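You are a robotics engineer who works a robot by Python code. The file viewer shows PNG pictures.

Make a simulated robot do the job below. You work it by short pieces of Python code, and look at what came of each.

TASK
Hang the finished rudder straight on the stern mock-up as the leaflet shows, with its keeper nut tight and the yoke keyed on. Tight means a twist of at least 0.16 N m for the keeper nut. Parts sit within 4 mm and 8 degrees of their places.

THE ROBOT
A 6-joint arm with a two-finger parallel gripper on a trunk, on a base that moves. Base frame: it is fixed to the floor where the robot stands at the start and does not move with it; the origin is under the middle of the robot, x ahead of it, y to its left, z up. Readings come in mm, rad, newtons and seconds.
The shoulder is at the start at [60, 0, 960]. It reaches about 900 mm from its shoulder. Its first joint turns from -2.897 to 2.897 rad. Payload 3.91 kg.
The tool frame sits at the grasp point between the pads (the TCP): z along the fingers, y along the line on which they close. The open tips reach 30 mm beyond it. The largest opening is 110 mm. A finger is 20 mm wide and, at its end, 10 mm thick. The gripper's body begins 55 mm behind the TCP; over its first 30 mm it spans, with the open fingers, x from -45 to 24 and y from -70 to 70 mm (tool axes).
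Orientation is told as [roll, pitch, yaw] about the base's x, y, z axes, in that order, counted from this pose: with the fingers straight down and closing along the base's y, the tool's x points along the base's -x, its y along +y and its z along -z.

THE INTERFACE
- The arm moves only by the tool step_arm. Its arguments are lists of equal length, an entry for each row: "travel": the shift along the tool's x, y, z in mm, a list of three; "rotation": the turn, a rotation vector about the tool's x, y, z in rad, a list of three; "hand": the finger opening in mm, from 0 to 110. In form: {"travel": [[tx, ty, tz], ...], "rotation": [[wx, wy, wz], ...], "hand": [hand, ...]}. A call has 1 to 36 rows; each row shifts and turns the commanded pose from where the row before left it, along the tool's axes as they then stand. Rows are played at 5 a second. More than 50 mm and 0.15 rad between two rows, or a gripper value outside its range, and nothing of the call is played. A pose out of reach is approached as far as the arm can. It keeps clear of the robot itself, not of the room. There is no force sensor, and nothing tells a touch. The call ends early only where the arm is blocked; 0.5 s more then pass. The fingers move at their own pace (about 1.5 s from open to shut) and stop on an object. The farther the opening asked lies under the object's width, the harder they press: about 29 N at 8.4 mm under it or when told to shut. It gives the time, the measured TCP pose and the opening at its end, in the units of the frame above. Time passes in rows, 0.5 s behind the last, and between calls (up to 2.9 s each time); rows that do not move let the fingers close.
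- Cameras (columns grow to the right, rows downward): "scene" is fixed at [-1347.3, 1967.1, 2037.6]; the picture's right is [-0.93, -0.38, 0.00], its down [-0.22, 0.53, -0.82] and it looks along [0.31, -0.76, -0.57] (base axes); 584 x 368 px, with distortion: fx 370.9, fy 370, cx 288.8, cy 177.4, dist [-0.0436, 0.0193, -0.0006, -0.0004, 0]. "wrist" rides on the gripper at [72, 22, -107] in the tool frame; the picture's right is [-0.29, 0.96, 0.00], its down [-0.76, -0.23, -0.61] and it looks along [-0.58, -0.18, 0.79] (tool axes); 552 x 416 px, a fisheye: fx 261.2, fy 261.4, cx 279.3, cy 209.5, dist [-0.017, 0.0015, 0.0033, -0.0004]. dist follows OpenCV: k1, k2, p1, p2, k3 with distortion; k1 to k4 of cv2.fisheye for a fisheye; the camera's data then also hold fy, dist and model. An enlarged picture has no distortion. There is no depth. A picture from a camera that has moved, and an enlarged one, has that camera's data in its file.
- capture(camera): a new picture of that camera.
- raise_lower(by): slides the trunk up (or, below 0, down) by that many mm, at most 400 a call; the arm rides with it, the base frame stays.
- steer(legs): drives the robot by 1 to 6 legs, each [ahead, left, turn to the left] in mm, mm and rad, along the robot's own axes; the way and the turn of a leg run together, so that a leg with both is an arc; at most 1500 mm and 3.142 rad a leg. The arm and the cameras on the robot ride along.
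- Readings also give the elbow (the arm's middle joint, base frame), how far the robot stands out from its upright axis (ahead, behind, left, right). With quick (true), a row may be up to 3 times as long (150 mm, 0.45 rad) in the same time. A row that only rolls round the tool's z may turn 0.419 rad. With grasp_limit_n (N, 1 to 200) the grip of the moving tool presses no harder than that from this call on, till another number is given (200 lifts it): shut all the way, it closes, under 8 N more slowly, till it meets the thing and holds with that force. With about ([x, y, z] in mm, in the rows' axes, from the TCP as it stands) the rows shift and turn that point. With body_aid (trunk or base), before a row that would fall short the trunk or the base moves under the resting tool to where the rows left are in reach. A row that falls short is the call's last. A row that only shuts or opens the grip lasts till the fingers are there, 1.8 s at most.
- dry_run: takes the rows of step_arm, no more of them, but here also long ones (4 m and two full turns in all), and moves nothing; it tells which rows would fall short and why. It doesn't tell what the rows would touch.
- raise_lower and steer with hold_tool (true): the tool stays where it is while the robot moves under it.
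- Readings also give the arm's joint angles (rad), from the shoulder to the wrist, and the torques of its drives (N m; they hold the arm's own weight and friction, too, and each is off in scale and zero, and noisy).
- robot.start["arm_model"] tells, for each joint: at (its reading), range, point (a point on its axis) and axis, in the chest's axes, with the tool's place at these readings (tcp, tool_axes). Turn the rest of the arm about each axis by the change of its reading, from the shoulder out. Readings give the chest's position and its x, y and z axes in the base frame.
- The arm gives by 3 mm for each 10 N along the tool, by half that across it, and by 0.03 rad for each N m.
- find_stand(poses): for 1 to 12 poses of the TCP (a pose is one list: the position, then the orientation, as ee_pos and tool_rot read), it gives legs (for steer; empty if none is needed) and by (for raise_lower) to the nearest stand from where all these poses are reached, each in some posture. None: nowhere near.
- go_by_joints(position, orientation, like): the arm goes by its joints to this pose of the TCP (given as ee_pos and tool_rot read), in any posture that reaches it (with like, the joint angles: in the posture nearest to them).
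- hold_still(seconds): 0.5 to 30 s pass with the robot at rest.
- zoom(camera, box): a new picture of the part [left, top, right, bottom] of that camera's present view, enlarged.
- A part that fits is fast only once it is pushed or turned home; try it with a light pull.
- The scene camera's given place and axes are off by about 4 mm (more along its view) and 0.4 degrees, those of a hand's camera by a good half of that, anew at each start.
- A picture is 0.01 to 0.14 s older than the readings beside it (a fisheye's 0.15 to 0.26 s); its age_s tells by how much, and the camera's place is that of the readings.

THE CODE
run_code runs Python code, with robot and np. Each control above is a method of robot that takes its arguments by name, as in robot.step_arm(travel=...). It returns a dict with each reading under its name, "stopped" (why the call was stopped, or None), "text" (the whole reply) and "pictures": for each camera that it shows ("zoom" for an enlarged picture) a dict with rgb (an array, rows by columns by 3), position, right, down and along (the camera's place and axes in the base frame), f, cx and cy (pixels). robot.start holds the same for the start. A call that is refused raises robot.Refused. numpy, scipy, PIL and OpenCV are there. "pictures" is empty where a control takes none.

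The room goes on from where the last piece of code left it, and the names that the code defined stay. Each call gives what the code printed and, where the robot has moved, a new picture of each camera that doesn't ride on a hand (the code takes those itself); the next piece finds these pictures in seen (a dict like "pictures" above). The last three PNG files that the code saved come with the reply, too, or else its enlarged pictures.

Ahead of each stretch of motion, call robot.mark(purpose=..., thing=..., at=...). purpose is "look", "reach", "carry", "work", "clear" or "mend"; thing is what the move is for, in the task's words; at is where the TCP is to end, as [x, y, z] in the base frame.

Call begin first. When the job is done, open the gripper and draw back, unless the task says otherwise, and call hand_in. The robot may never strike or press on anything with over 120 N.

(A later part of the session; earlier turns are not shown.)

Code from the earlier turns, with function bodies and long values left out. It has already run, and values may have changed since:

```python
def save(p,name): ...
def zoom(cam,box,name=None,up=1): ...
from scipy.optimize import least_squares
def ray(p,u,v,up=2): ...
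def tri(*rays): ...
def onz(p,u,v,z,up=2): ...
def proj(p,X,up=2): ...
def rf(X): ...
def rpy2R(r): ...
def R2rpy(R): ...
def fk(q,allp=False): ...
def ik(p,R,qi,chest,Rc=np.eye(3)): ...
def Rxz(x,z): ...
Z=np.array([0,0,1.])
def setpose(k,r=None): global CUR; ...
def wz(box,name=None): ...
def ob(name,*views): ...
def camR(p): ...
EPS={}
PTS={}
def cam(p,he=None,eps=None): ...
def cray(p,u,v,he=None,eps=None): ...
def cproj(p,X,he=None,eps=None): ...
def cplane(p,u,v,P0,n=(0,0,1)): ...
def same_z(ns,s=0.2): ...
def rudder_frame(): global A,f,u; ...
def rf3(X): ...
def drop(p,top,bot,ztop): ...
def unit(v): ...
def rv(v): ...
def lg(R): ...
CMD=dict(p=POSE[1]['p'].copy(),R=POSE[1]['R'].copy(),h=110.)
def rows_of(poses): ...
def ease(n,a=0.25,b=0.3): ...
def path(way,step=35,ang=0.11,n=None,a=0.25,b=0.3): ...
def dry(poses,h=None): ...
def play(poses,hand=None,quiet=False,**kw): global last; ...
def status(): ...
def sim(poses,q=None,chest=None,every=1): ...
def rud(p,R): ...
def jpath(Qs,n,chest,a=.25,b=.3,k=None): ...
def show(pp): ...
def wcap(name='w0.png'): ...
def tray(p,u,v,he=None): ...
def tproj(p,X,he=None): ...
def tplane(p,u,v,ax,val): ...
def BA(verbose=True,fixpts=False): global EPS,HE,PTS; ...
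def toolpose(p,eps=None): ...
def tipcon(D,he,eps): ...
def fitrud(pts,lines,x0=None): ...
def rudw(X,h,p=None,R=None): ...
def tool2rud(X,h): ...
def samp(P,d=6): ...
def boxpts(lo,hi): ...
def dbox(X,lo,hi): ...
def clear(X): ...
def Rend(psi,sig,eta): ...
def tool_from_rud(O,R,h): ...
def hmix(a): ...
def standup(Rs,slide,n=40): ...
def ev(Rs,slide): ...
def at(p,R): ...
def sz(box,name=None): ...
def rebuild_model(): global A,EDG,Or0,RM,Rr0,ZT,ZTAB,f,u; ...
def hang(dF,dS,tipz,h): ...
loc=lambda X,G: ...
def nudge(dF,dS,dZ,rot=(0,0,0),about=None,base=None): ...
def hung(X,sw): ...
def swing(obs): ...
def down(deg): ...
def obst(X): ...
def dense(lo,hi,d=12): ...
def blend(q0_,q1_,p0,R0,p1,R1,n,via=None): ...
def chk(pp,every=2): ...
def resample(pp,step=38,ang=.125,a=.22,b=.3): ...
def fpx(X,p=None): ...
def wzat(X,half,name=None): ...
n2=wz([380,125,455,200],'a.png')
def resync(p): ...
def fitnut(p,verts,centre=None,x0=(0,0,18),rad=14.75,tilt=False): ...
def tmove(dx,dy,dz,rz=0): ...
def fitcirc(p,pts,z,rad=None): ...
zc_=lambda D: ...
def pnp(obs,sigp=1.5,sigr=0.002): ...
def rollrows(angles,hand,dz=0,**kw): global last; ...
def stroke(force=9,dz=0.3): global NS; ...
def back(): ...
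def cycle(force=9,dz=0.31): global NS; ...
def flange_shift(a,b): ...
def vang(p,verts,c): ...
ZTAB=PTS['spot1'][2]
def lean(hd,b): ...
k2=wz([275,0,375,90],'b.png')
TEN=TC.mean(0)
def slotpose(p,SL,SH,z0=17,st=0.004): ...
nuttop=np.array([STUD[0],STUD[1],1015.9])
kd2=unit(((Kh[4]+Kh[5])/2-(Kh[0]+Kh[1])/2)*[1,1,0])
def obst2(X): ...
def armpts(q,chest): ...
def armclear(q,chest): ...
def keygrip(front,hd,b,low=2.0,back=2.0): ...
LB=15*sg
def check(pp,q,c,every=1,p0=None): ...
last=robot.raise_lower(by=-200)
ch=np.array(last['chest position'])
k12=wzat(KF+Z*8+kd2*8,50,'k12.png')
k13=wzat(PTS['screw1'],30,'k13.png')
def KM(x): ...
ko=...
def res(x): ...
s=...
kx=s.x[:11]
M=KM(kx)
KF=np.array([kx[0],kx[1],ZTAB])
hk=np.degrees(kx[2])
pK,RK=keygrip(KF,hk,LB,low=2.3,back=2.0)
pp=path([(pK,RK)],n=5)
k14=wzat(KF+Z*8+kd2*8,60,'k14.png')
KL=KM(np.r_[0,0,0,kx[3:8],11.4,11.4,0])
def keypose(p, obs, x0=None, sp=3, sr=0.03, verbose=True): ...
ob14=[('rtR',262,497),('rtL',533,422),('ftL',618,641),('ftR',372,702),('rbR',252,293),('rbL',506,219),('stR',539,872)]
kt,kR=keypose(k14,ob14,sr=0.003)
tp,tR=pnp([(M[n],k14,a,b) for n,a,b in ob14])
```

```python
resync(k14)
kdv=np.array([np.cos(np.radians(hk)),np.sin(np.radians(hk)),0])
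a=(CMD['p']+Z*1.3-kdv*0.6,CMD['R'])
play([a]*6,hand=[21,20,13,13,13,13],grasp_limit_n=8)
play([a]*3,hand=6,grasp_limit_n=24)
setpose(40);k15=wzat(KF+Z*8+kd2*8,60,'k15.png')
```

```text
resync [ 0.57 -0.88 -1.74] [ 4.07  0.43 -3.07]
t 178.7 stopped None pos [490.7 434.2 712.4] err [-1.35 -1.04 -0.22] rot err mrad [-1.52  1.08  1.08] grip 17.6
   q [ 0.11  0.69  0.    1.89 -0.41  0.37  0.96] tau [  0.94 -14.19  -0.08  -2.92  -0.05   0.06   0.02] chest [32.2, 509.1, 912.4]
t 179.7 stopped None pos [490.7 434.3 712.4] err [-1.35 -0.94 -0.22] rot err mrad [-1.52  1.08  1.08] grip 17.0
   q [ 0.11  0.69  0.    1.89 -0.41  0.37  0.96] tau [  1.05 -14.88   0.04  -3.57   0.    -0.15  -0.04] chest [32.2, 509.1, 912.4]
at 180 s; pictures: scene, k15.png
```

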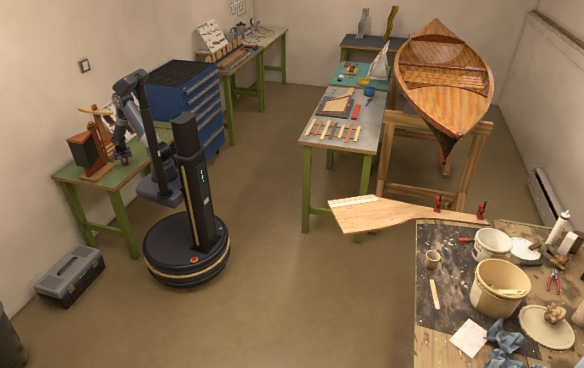

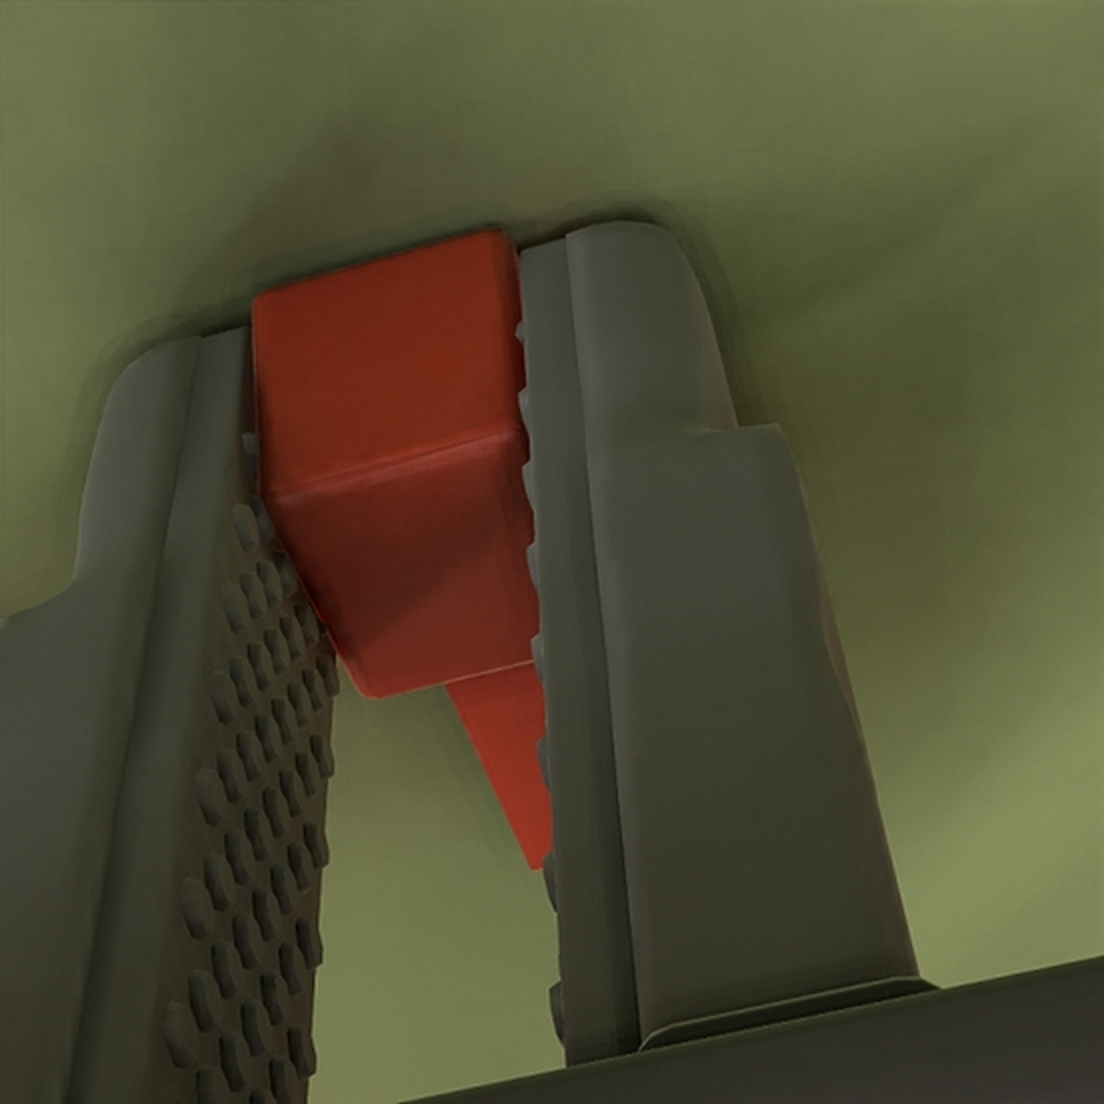

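```python
ob15=[('rtR',262,497),('ftR',369,701),('rbR',251,296),('rbL',505,224),('stR',531,870)]
kt,kR=keypose(k15,ob15,x0=(kt+[0,0,1.0],kR),sp=1.5,sr=0.005);print(kt,kR)
KP=np.array(list(KL.values())+[[39,3,2],[39,-3,2],[39,3,9],[39,-3,9],[20,5,0],[20,-5,0]])
HT=7.4  # heading of the hole
dH=np.array([np.cos(np.radians(HT)),np.sin(np.radians(HT)),0]);lH=np.cross(Z,dH)
HOLE=TEN-dH*7.7-Z*34.6   # bottom centre of the hole's mouth
def keyat(d,lat=0,up=0,hd=None,pitch=0):
    Rk=rv(Z*np.radians(HT if hd is None else hd))@rv([0,np.radians(pitch),0]);R=Rk@kR.T
    return HOLE+dH*d+lH*lat+Z*up-R@kt,R
pI,RI=keyat(-39-10,0,2.5);print(pI,RI)
p0,R0=CMD['p'].copy(),CMD['R'].copy()
def Rm(f): return R0@rv(lg(R0.T@RI)*f)
wayC=[(p0+Z*25-kdv*3,R0),(np.array([445,450,820.]),Rm(.05)),(np.array([408,452,940.]),Rm(.3)),(np.array([402,440,1060.]),Rm(.65)),(np.array([425,422,1125.]),Rm(.9)),(pI-dH*75+Z*16,RI),(pI-dH*25+Z*3,RI),(pI,RI)]
ppC=path(wayC,step=38,a=.15,b=.25);print(len(ppC))
qn=np.array(last['joint angles']);q=check(ppC+[keyat(0,0,1)],qn,ch)
print([round(obst2((KP@kR.T+kt)@R.T+p)) for p,R in ppC])
dry(ppC+[keyat(-20,0,1),keyat(0,0,1)])
```

```text
key d [-0.78 -0.53  0.24] [-0.13  0.1  -0.34] res [-0.  1. -2.  0.  2. -2. -2.  1.  2.  0.]
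[-10.27  -0.24  36.91] [[-0.97 -0.   -0.26]
 [-0.    1.    0.  ]
 [ 0.26  0.01 -0.97]]
[ 545.82  425.62 1107.31] [[-0.96 -0.13  0.26]
 [-0.13  0.99  0.04]
 [-0.26  0.   -0.97]]
19
[492. 436. 719.] [ 0.11  0.68  1.89 -0.39  0.39  0.94] 0.0 arm [191. 174. 119.  67.  76.] hand 43 91 low 688
[490. 437. 738.] [ 0.1   0.62  1.89 -0.35  0.43  0.9 ] 0.0 arm [210. 194. 134.  63.  77.] hand 45 73 low 707
[478. 442. 767.] [ 0.1   0.52  1.93 -0.3   0.5   0.85] 0.0 arm [242. 229. 163.  59.  62.] hand 55 55 low 736
[457. 448. 799.] [ 0.09  0.4   1.98 -0.27  0.56  0.8 ] 0.0 arm [279. 273. 202.  58.  56.] hand 64 58 low 767
[440. 450. 831.] [ 0.09  0.28  2.   -0.22  0.65  0.72] 0.0 arm [309. 314. 238.  59.  57.] hand 75 65 low 800
[427. 451. 866.] [ 0.1   0.16  2.   -0.17  0.75  0.6 ] 0.0 arm [334. 353. 272.  70.  62.] hand 87 68 low 835
[415. 452. 902.] [ 0.11  0.06  1.97 -0.13  0.87  0.48] 0.0 arm [351. 387. 301.  84.  64.] hand 99 69 low 870
[408. 452. 938.] [ 0.13 -0.02  1.93 -0.1   0.99  0.38] 0.0 arm [360. 412. 323. 103.  69.] hand 110 65 low 906
[405. 451. 975.] [ 0.15 -0.07  1.85 -0.06  1.1   0.24] 0.0 arm [365. 428. 337. 124.  76.] hand 129 59 low 943
[ 403.  447. 1012.] [ 0.18 -0.1   1.77 -0.02  1.22  0.1 ] 0.0 arm [368. 438. 347. 149.  92.] hand 148 59 low 980
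[ 402.  442. 1049.] [ 0.22 -0.12  1.67  0.01  1.33 -0.03] 0.0 arm [368. 443. 352. 177. 114.] hand 158 72 low 1017
[ 405.  434. 1088.] [ 0.26 -0.1   1.54  0.05  1.44 -0.17] 0.0 arm [368. 438. 352. 206. 139.] hand 175 70 low 1056
[ 420.  424. 1122.] [ 0.3  -0.04  1.39  0.09  1.55 -0.31] 0.0 arm [363. 420. 339. 230. 160.] hand 171 61 low 1091
[ 449.  418. 1124.] [ 0.31  0.04  1.31  0.11  1.55 -0.39] 0.0 arm [354. 394. 314. 220. 149.] hand 145 38 low 1093
[ 486.  417. 1121.] [ 0.28  0.14  1.22  0.11  1.54 -0.41] 0.0 arm [339. 362. 284. 206. 134.] hand 109 21 low 1089
[ 512.  421. 1112.] [ 0.25  0.2   1.17  0.1   1.52 -0.38] 0.0 arm [326. 340. 263. 192. 121.] hand 83 12 low 1081
[ 530.  424. 1109.] [ 0.24  0.25  1.13  0.1   1.52 -0.36] 0.0 arm [316. 324. 247. 185. 117.] hand 64 5 low 1077
[ 542.  425. 1108.] [ 0.23  0.28  1.1   0.1   1.52 -0.35] 0.0 arm [309. 313. 237. 181. 116.] hand 52 4 low 1076
[ 546.  426. 1107.] [ 0.22  0.29  1.08  0.09  1.52 -0.35] 0.0 arm [306. 310. 234. 180. 115.] hand 48 4 low 1076
[ 594.  432. 1106.] [ 0.19  0.43  0.91  0.09  1.55 -0.31] 0.0 arm [270. 262. 193. 161.  90.] hand 0 2 low 1074
max [49.02  0.11]
[350, 331, 302, 271, 240, 208, 176, 142, 107, 73, 43, 27, 23, 19, 15, 7, 4, 2, 2]
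every row is in reach
at 180 s; pictures: scene
```

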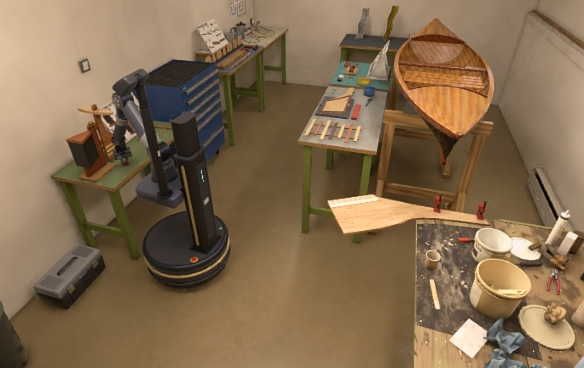

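```python
pI,RI=keyat(-49,0,4.5)
wayC=[(p0+Z*25-kdv*3,R0),(np.array([443,450,820.]),Rm(.05)),(np.array([404,452,940.]),Rm(.3)),(np.array([395,440,1062.]),Rm(.65)),(np.array([422,422,1130.]),Rm(.9)),(pI-dH*75+Z*19,RI),(pI-dH*25+Z*5,RI),(pI,RI)]
ppC=path(wayC,step=37,a=.15,b=.25)
robot.mark(purpose='carry',thing='red key',at=keyat(0,0,1)[0].round().tolist())
play(ppC+[ppC[-1]]*2)
setpose(41);w=wcap();k16=wz([225,140,335,250],'k16.png');s1=sz([84,100,108,118],'s1.png')
```

```text
t 184.2 stopped None pos [ 545.6  426.7 1109.5] err [-0.22  1.08  0.19] rot err mrad [-4.16  1.15 -1.03] grip 17.0
   q [ 0.22  0.29  0.    1.08  0.09  1.52 -0.35] tau [  1.03 -12.55  -0.01  -7.61   0.16  -0.29   0.  ] chest [32.0, 509.0, 912.4]
at 184 s; pictures: scene, w0.png, k16.png, s1.png
```

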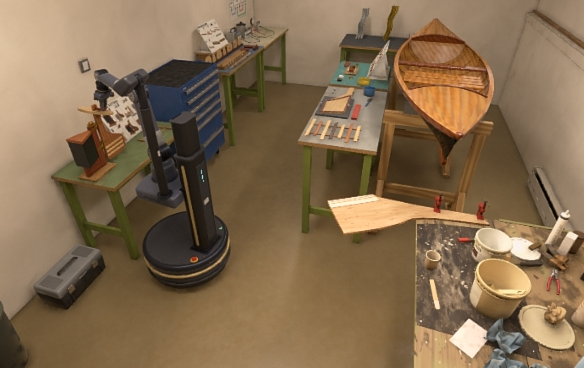

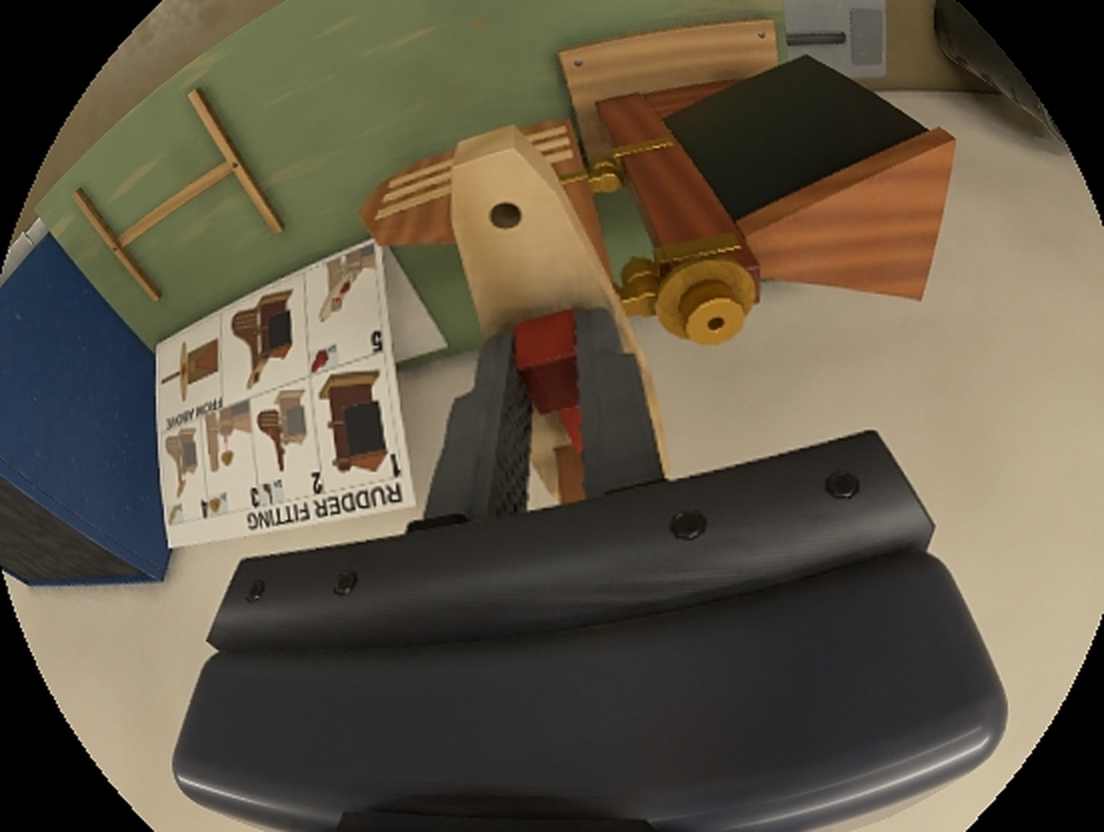

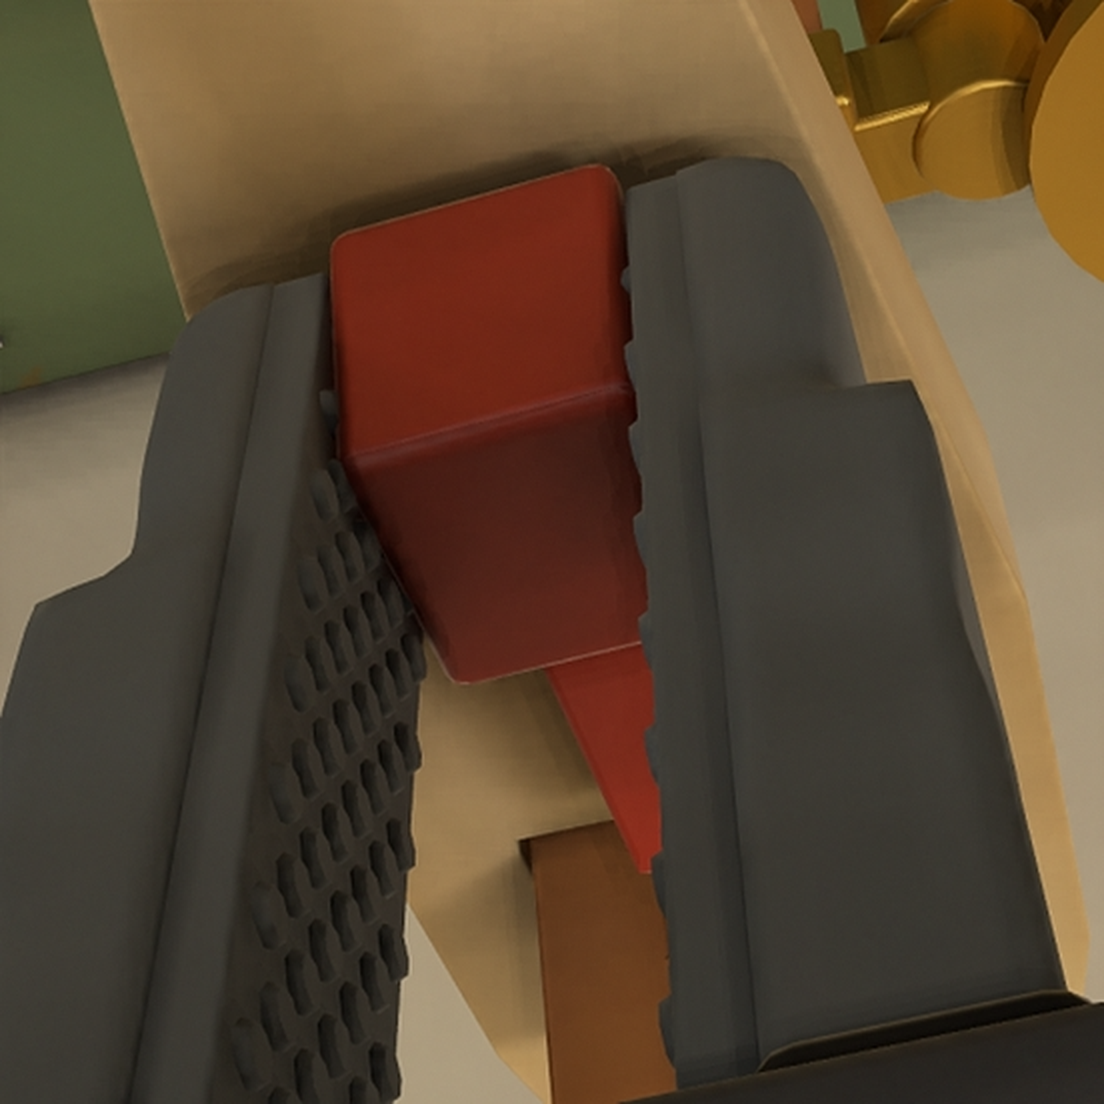

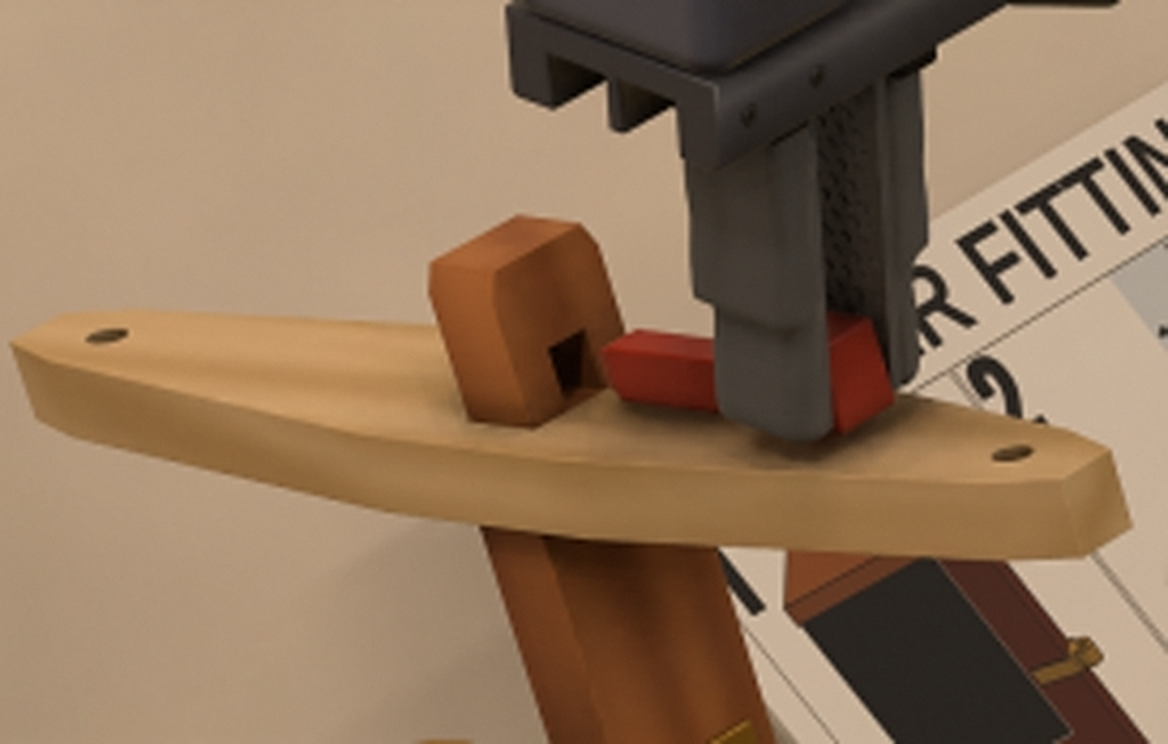

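```python
ka=wz([275,10,395,130],'ka.png');kb=wz([215,50,295,130],'kb.png');kc=wz([300,110,390,200],'kc.png')
for n in ['screw1','m_sL1','m_sU1']+[k for k in PTS if k.startswith('screw')]: print(n,cproj(ka,PTS[n]),cproj(kc,PTS[n]))
print('nut',cproj(kc,nuttop))
print('tenon base R',cproj(k16,HOLE-lH*15.85),'slot corner',cproj(k16,HOLE-lH*16.5-dH*0.8))
kt2,kR2=keypose(k16,[('rtR',343,461),('ftR',456,686),('rbR',330,238),('rbL',609,161),('stR',639,873)],x0=(kt,kR),sp=1.5,sr=0.01)
```

```text
screw1 [[181.2  361.43]] [[  -91.37 -1078.66]]
m_sL1 [[477.66 686.17]] [[ 470.41 -463.3 ]]
m_sU1 [[ 669.64 1030.2 ]] [[834.2 188.6]]
screw1 [[181.2  361.43]] [[  -91.37 -1078.66]]
screw3 [[254.29 770.28]] [[  47.13 -303.92]]
screw4 [[824.91 596.5 ]] [[1128.41 -633.22]]
nut [[655.08 653.16]]
tenon base R [[529.25 825.24]] slot corner [[519.06 821.75]]
key d [-0.07 -0.08  0.07] [-0.13  0.02 -0.21] res [-1.  1.  1.  0.  2. -1. -1. -0. -0.  0.]
at 184 s; pictures: ka.png, kb.png, kc.png
```

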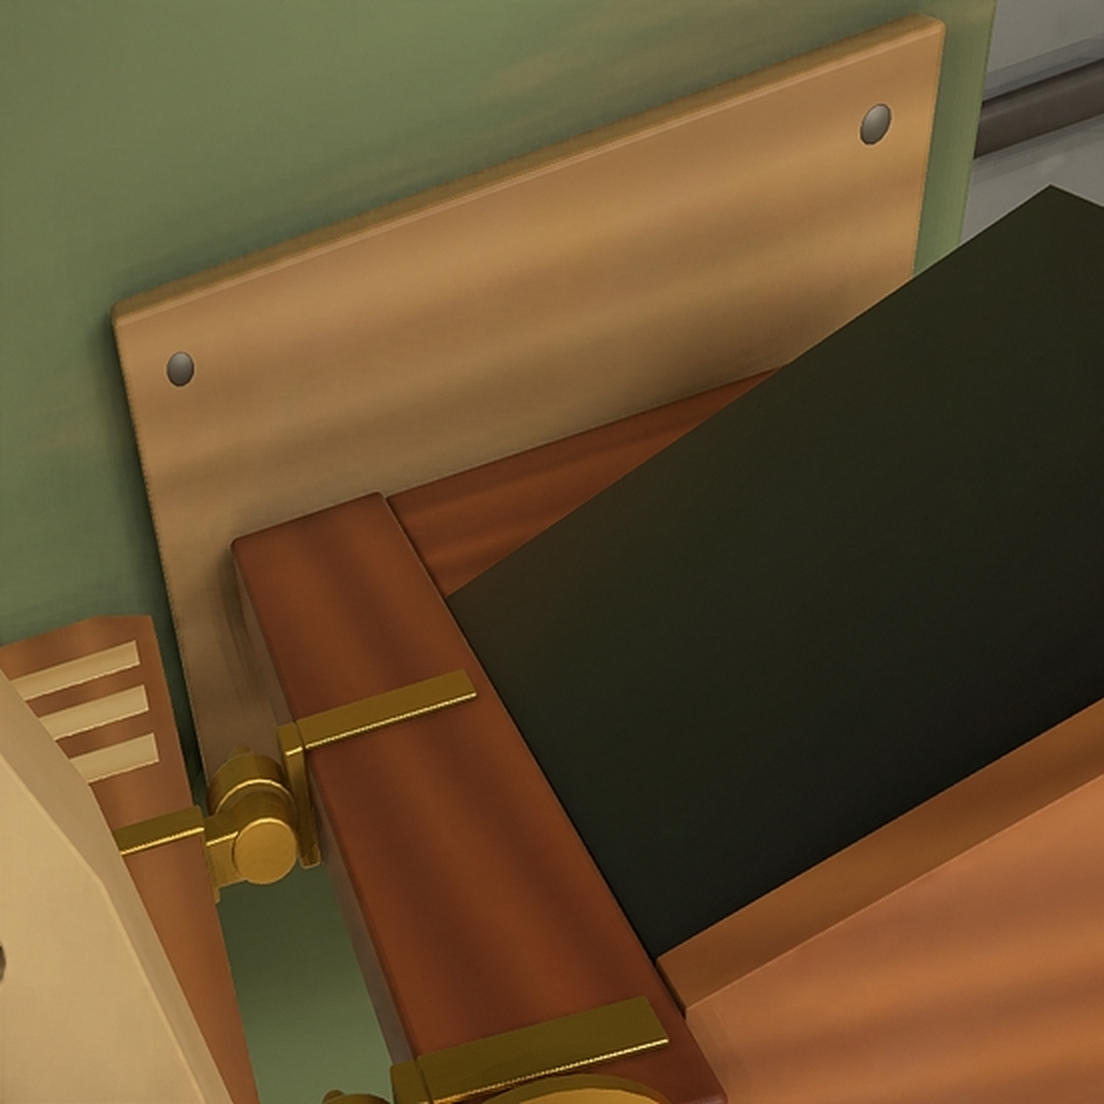

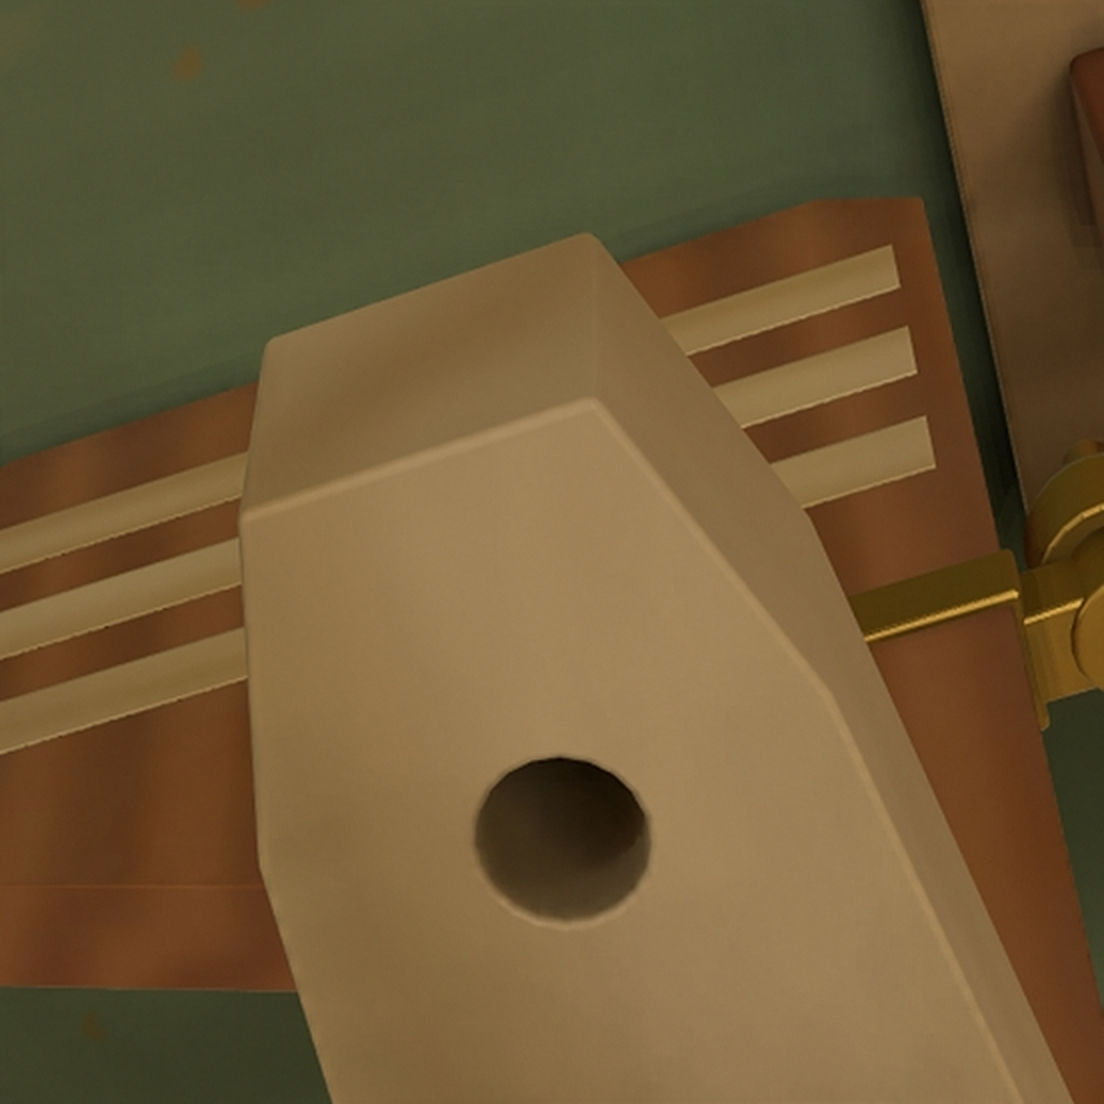

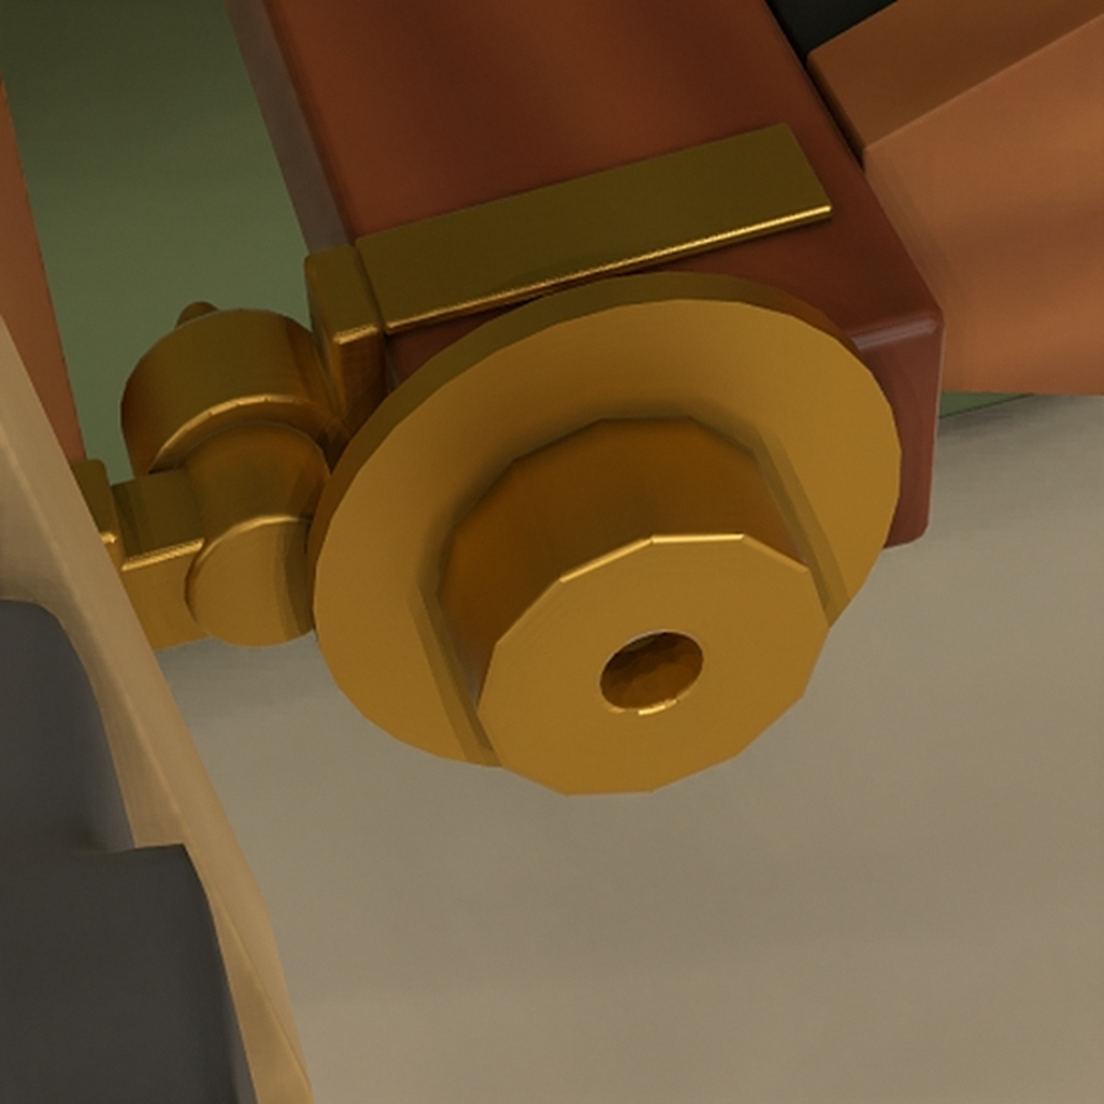

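```python
tp,tR=pnp([('screw1',ka,180,369),('m_sL1',ka,476,694),('m_sU1',kc,831,208),(nuttop,kc,651,672),(HOLE-lH*16.5-dH*0.8,k16,519,841)])
print(tp-CMD['p'],lg(tR@CMD['R'].T)*1000)
Kw=lambda X,t=kt2,R=kR2:(np.atleast_2d(X)@R.T+t)@tR.T+tp
toH=lambda X:(np.atleast_2d(X)-HOLE)@np.c_[dH,lH,Z]
print('key front-bottom, tip-bottom, rear-bottom in hole frame');print(toH(Kw([[0,0,0],[35.1,0,0],[-21.5,0,0]])))
for z in (1071,1072,1073):
    a=cplane(k16,519,841,z);b=cplane(k16,532,842,z);c=cplane(kb,563,842,z);d=cplane(kb,241,520,z);e=cplane(kb,597,398,z)
    print(z,toH(np.array([a,b,c,d,e])).round(1).tolist())
print('tenon edge',toH(cplane(k16,553,1100,HOLE,dH)),toH(cplane(k16,533,845,HOLE,dH)))
print('yoke end lower',toH(cplane(kb,266,341,1054.6)),toH(cplane(kb,591,231,1054.6)))
print('scene', cproj(s1,Kw([[35.1,5,11.4],[35.1,-5,11.4],[35.1,5,0]])), cproj(s1,np.array([HOLE+lH*5.4+Z*13.8,HOLE-lH*5.4+Z*13.8,HOLE+lH*5.4,HOLE-lH*5.4])))
```

```text
pnp eps [-1.37  0.32 -0.92] [ 0.66 -0.11 -0.28] res [-0.1 -0.2  0.1  0.3 -0.5 -0.   1.   0.3 -0.5 -0.4]
[-0.67  0.81 -0.68] [-2.87  0.61  1.64]
key front-bottom, tip-bottom, rear-bottom in hole frame
[[-49.51   0.75   3.75]
 [-14.41   0.67   3.71]
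 [-71.01   0.79   3.78]]
1071 [[0.5, -16.8, -0.9], [1.0, -15.8, -0.9], [-103.8, 1.0, -0.9], [-121.7, -6.8, -0.9], [-121.7, 9.3, -0.9]]
1072 [[-0.9, -16.4, 0.1], [-0.4, -15.5, 0.1], [-104.3, 1.2, 0.1], [-122.1, -6.5, 0.1], [-122.0, 9.4, 0.1]]
1073 [[-2.3, -16.1, 1.1], [-1.8, -15.1, 1.1], [-104.8, 1.4, 1.1], [-122.5, -6.3, 1.1], [-122.4, 9.5, 1.1]]
tenon edge [[  0.   -15.73  24.24]] [[  0.   -15.49   0.2 ]]
yoke end lower [[-122.34   -6.35  -17.25]] [[-122.1     9.48  -17.25]]
scene [[608.41 349.88]
 [640.91 330.68]
 [624.79 400.69]] [[552.41 347.49]
 [587.63 327.03]
 [572.08 408.97]
 [607.11 388.36]]
at 184 s; pictures: none, as the robot has not moved
```

```python
kt,kR=kt2,kR2
resync(k16)
def grab(k):
    global ka,kc,k16,s1
    setpose(k);w=wcap();ka=wz([275,10,395,130],'ka.png');kc=wz([300,110,390,200],'kc.png');k16=wz([225,140,335,250],'k16.png');s1=sz([84,100,108,118],'s1.png')
a=keyat(-39.5,0.2,1.2,hd=6.8)
b=keyat(-43.5,0.2,1.5,hd=6.8)
c=keyat(-47,0.45,2.5,hd=7.0)
play([c,b,a,a,a])
grab(42)
print(cproj(ka,PTS['screw1']),cproj(ka,PTS['m_sL1']),cproj(kc,PTS['m_sU1']),cproj(kc,nuttop),cproj(k16,HOLE-lH*16.5-dH*0.8))
from PIL import Image
def strip(ps,name,h=760):
    ims=[Image.fromarray(p['rgb']) for p in ps];ims=[i.resize((i.width*2,i.height*2),Image.LANCZOS) for i in ims]
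    W=sum(i.width for i in ims);o=Image.new('RGB',(W,max(i.height for i in ims)));x=0
    for i in ims: o.paste(i,(x,0));x+=i.width
    o.save(name)
```

```text
resync [-0.67  0.81 -0.68] [-2.87  0.61  1.64]
t 185.3 stopped None pos [ 556.9  426.5 1107.2] err [ 1.8  -0.68  1.14] rot err mrad [-5.45  1.43 -3.01] grip 17.0
   q [ 0.21  0.32  0.    1.05  0.09  1.52 -0.33] tau [  1.08 -13.15  -0.03  -7.57   0.2   -0.34  -0.01] chest [32.1, 509.0, 912.4]
[[176.39 316.9 ]] [[482.49 639.59]] [[862.3   95.14]] [[678.   578.88]] [[503.57 781.09]]
at 185 s; pictures: scene, kc.png, k16.png, s1.png
```

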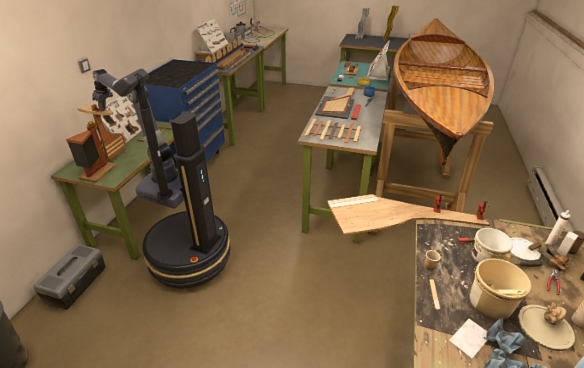

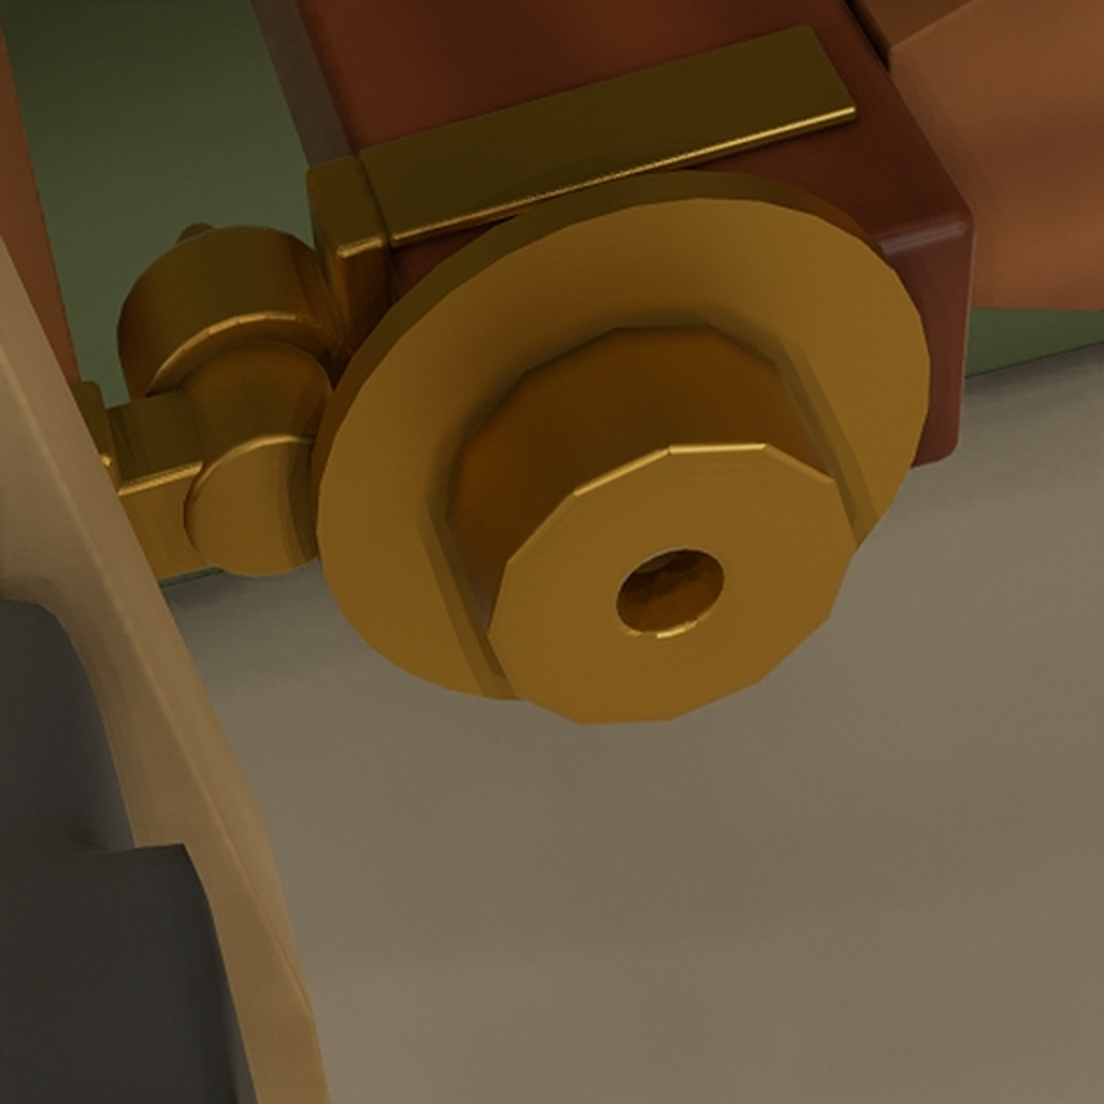

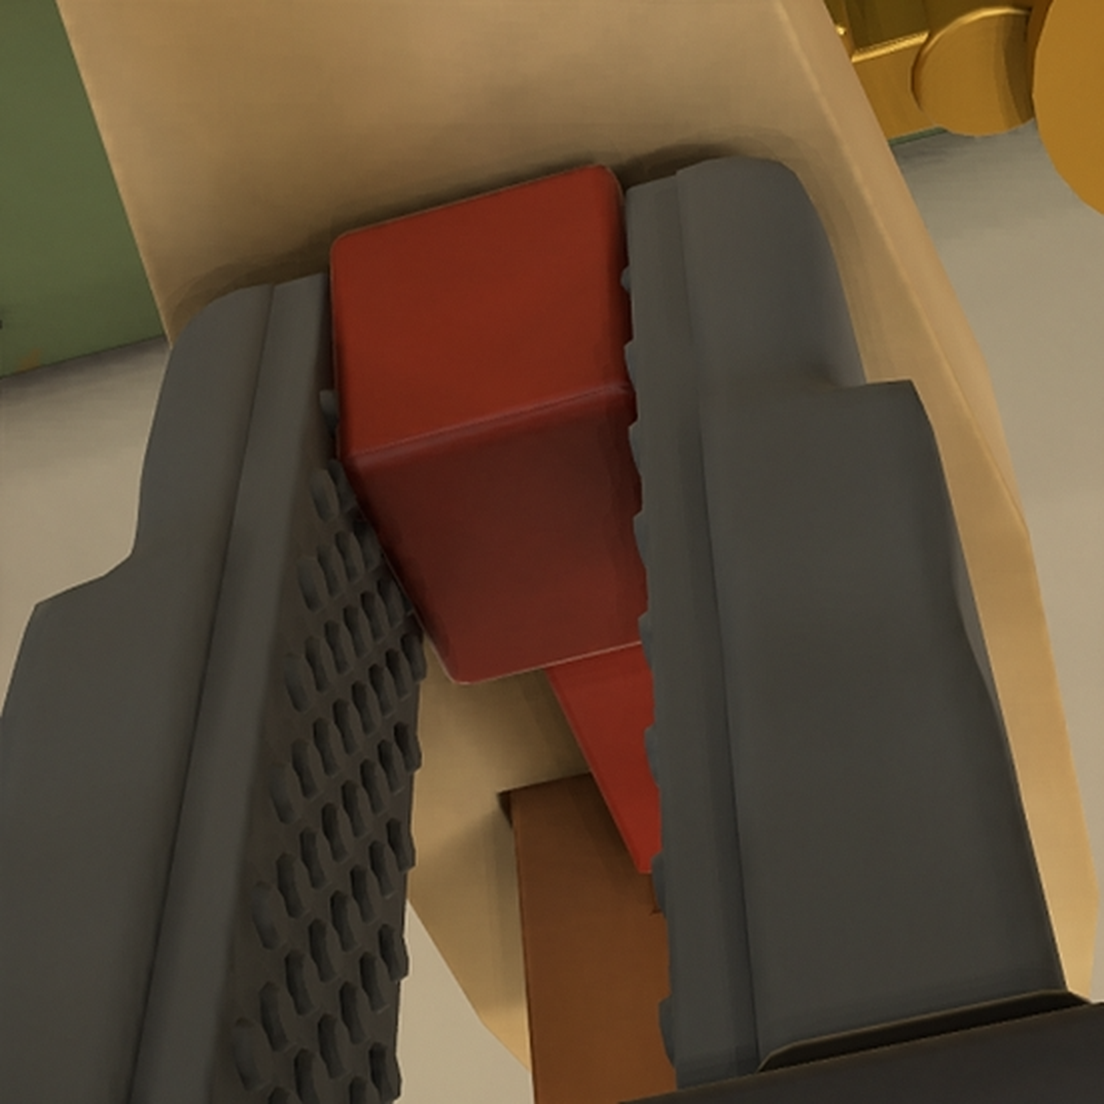

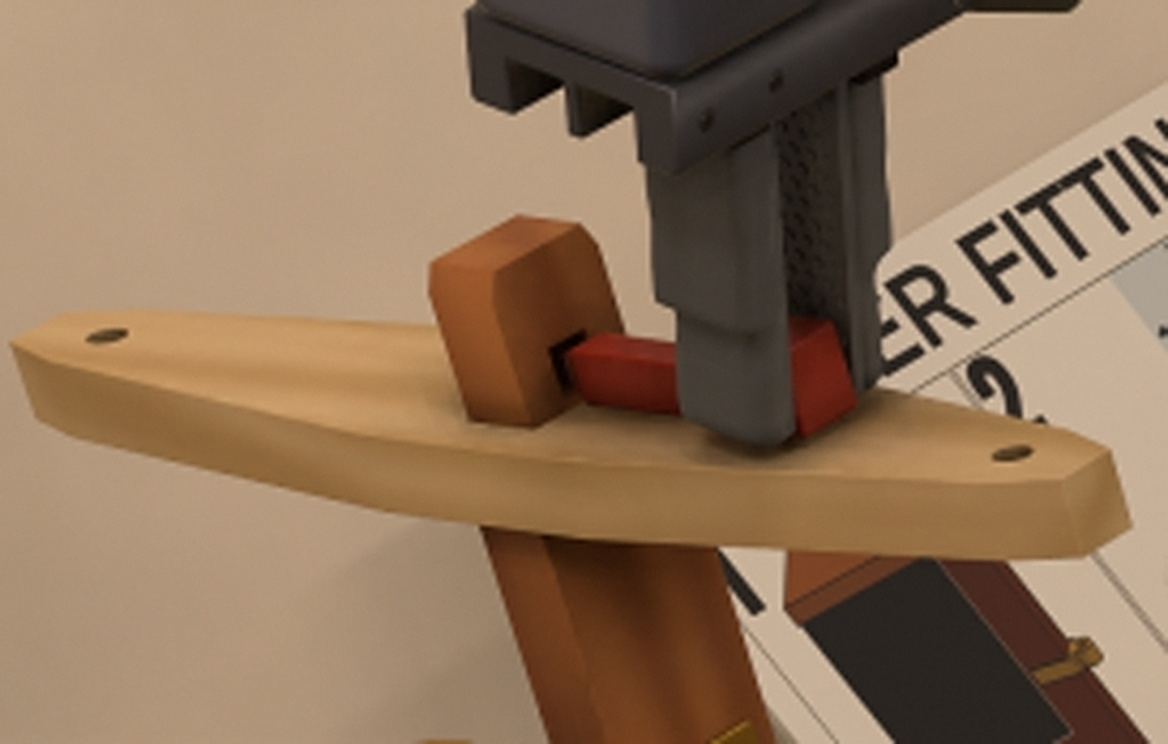

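```python
def screwpx(p,X,r=30):
    c=cproj(p,X)[0]/2;im=p['rgb'].astype(float);x0,y0=int(c[0]-r/2),int(c[1]-r/2)
    sub=im[y0:y0+r,x0:x0+r];sat=(sub[...,0]-sub[...,2])/(sub[...,0]+1);m=sat<(np.median(sat)+sat.min())/2
    yy,xx=np.nonzero(m);return 2*(xx.mean()+x0)+1,2*(yy.mean()+y0)+1,m.sum()
u,v,n=screwpx(ka,PTS['screw1'],40);print(u,v,n)
tp,tR=pnp([('screw1',ka,u,v),('m_sU1',kc,856,109),(nuttop,kc,670,592),(HOLE-lH*16.5-dH*0.8,k16,497,793)])
print(tp-CMD['p'],lg(tR@CMD['R'].T)*1000)
print(toH(Kw([[0,0,0],[35.1,0,0],[-21.5,0,0]])))
print('hole top right',toH(cplane(k16,651,912,HOLE-dH*0.3,dH)),'tenon',toH(cplane(k16,512,793,HOLE-dH*.3,dH)),'key stR',toH(Kw([35.1,-5,11.4])))
```

```text
174.76296296296297 320.9851851851852 135
pnp eps [-0.77  0.67 -0.54] [-0.4  -0.27  0.62] res [ 0.2  0.2 -0.7 -0.4  0.7  0.1 -0.   0.1]
[0.42 0.12 0.22] [-6.22  1.03 -0.73]
[[-39.13   0.05   1.39]
 [ -4.04  -0.35   1.33]
 [-60.63   0.29   1.43]]
hole top right [[-0.3  -5.4  13.88]] tenon [[ -0.3  -15.4   -0.05]] key stR [[-4.07 -5.28 12.76]]
at 185 s; pictures: none, as the robot has not moved
```

```python
robot.mark(purpose='work',thing='red key',at=keyat(0,0.2,1)[0].round().tolist())
def kin(d,up=1.0,dl=0): return keyat(d-0.4,0.25-0.0105*d+dl,up,hd=6.8)
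play([kin(d) for d in (-37.5,-35.5,-33,-30,-26,-22,-20,-20)])
grab(43)
```

```text
t 187.4 stopped None pos [ 575.   429.1 1106.3] err [ 1.   -0.79  0.44] rot err mrad [-5.45  1.43 -3.01] grip 17.0
   q [ 0.19  0.37  0.    0.98  0.09  1.54 -0.32] tau [  1.13 -14.05  -0.05  -7.82   0.08  -0.26   0.02] chest [32.1, 509.0, 912.4]
at 187 s; pictures: scene, kc.png, k16.png, s1.png
```

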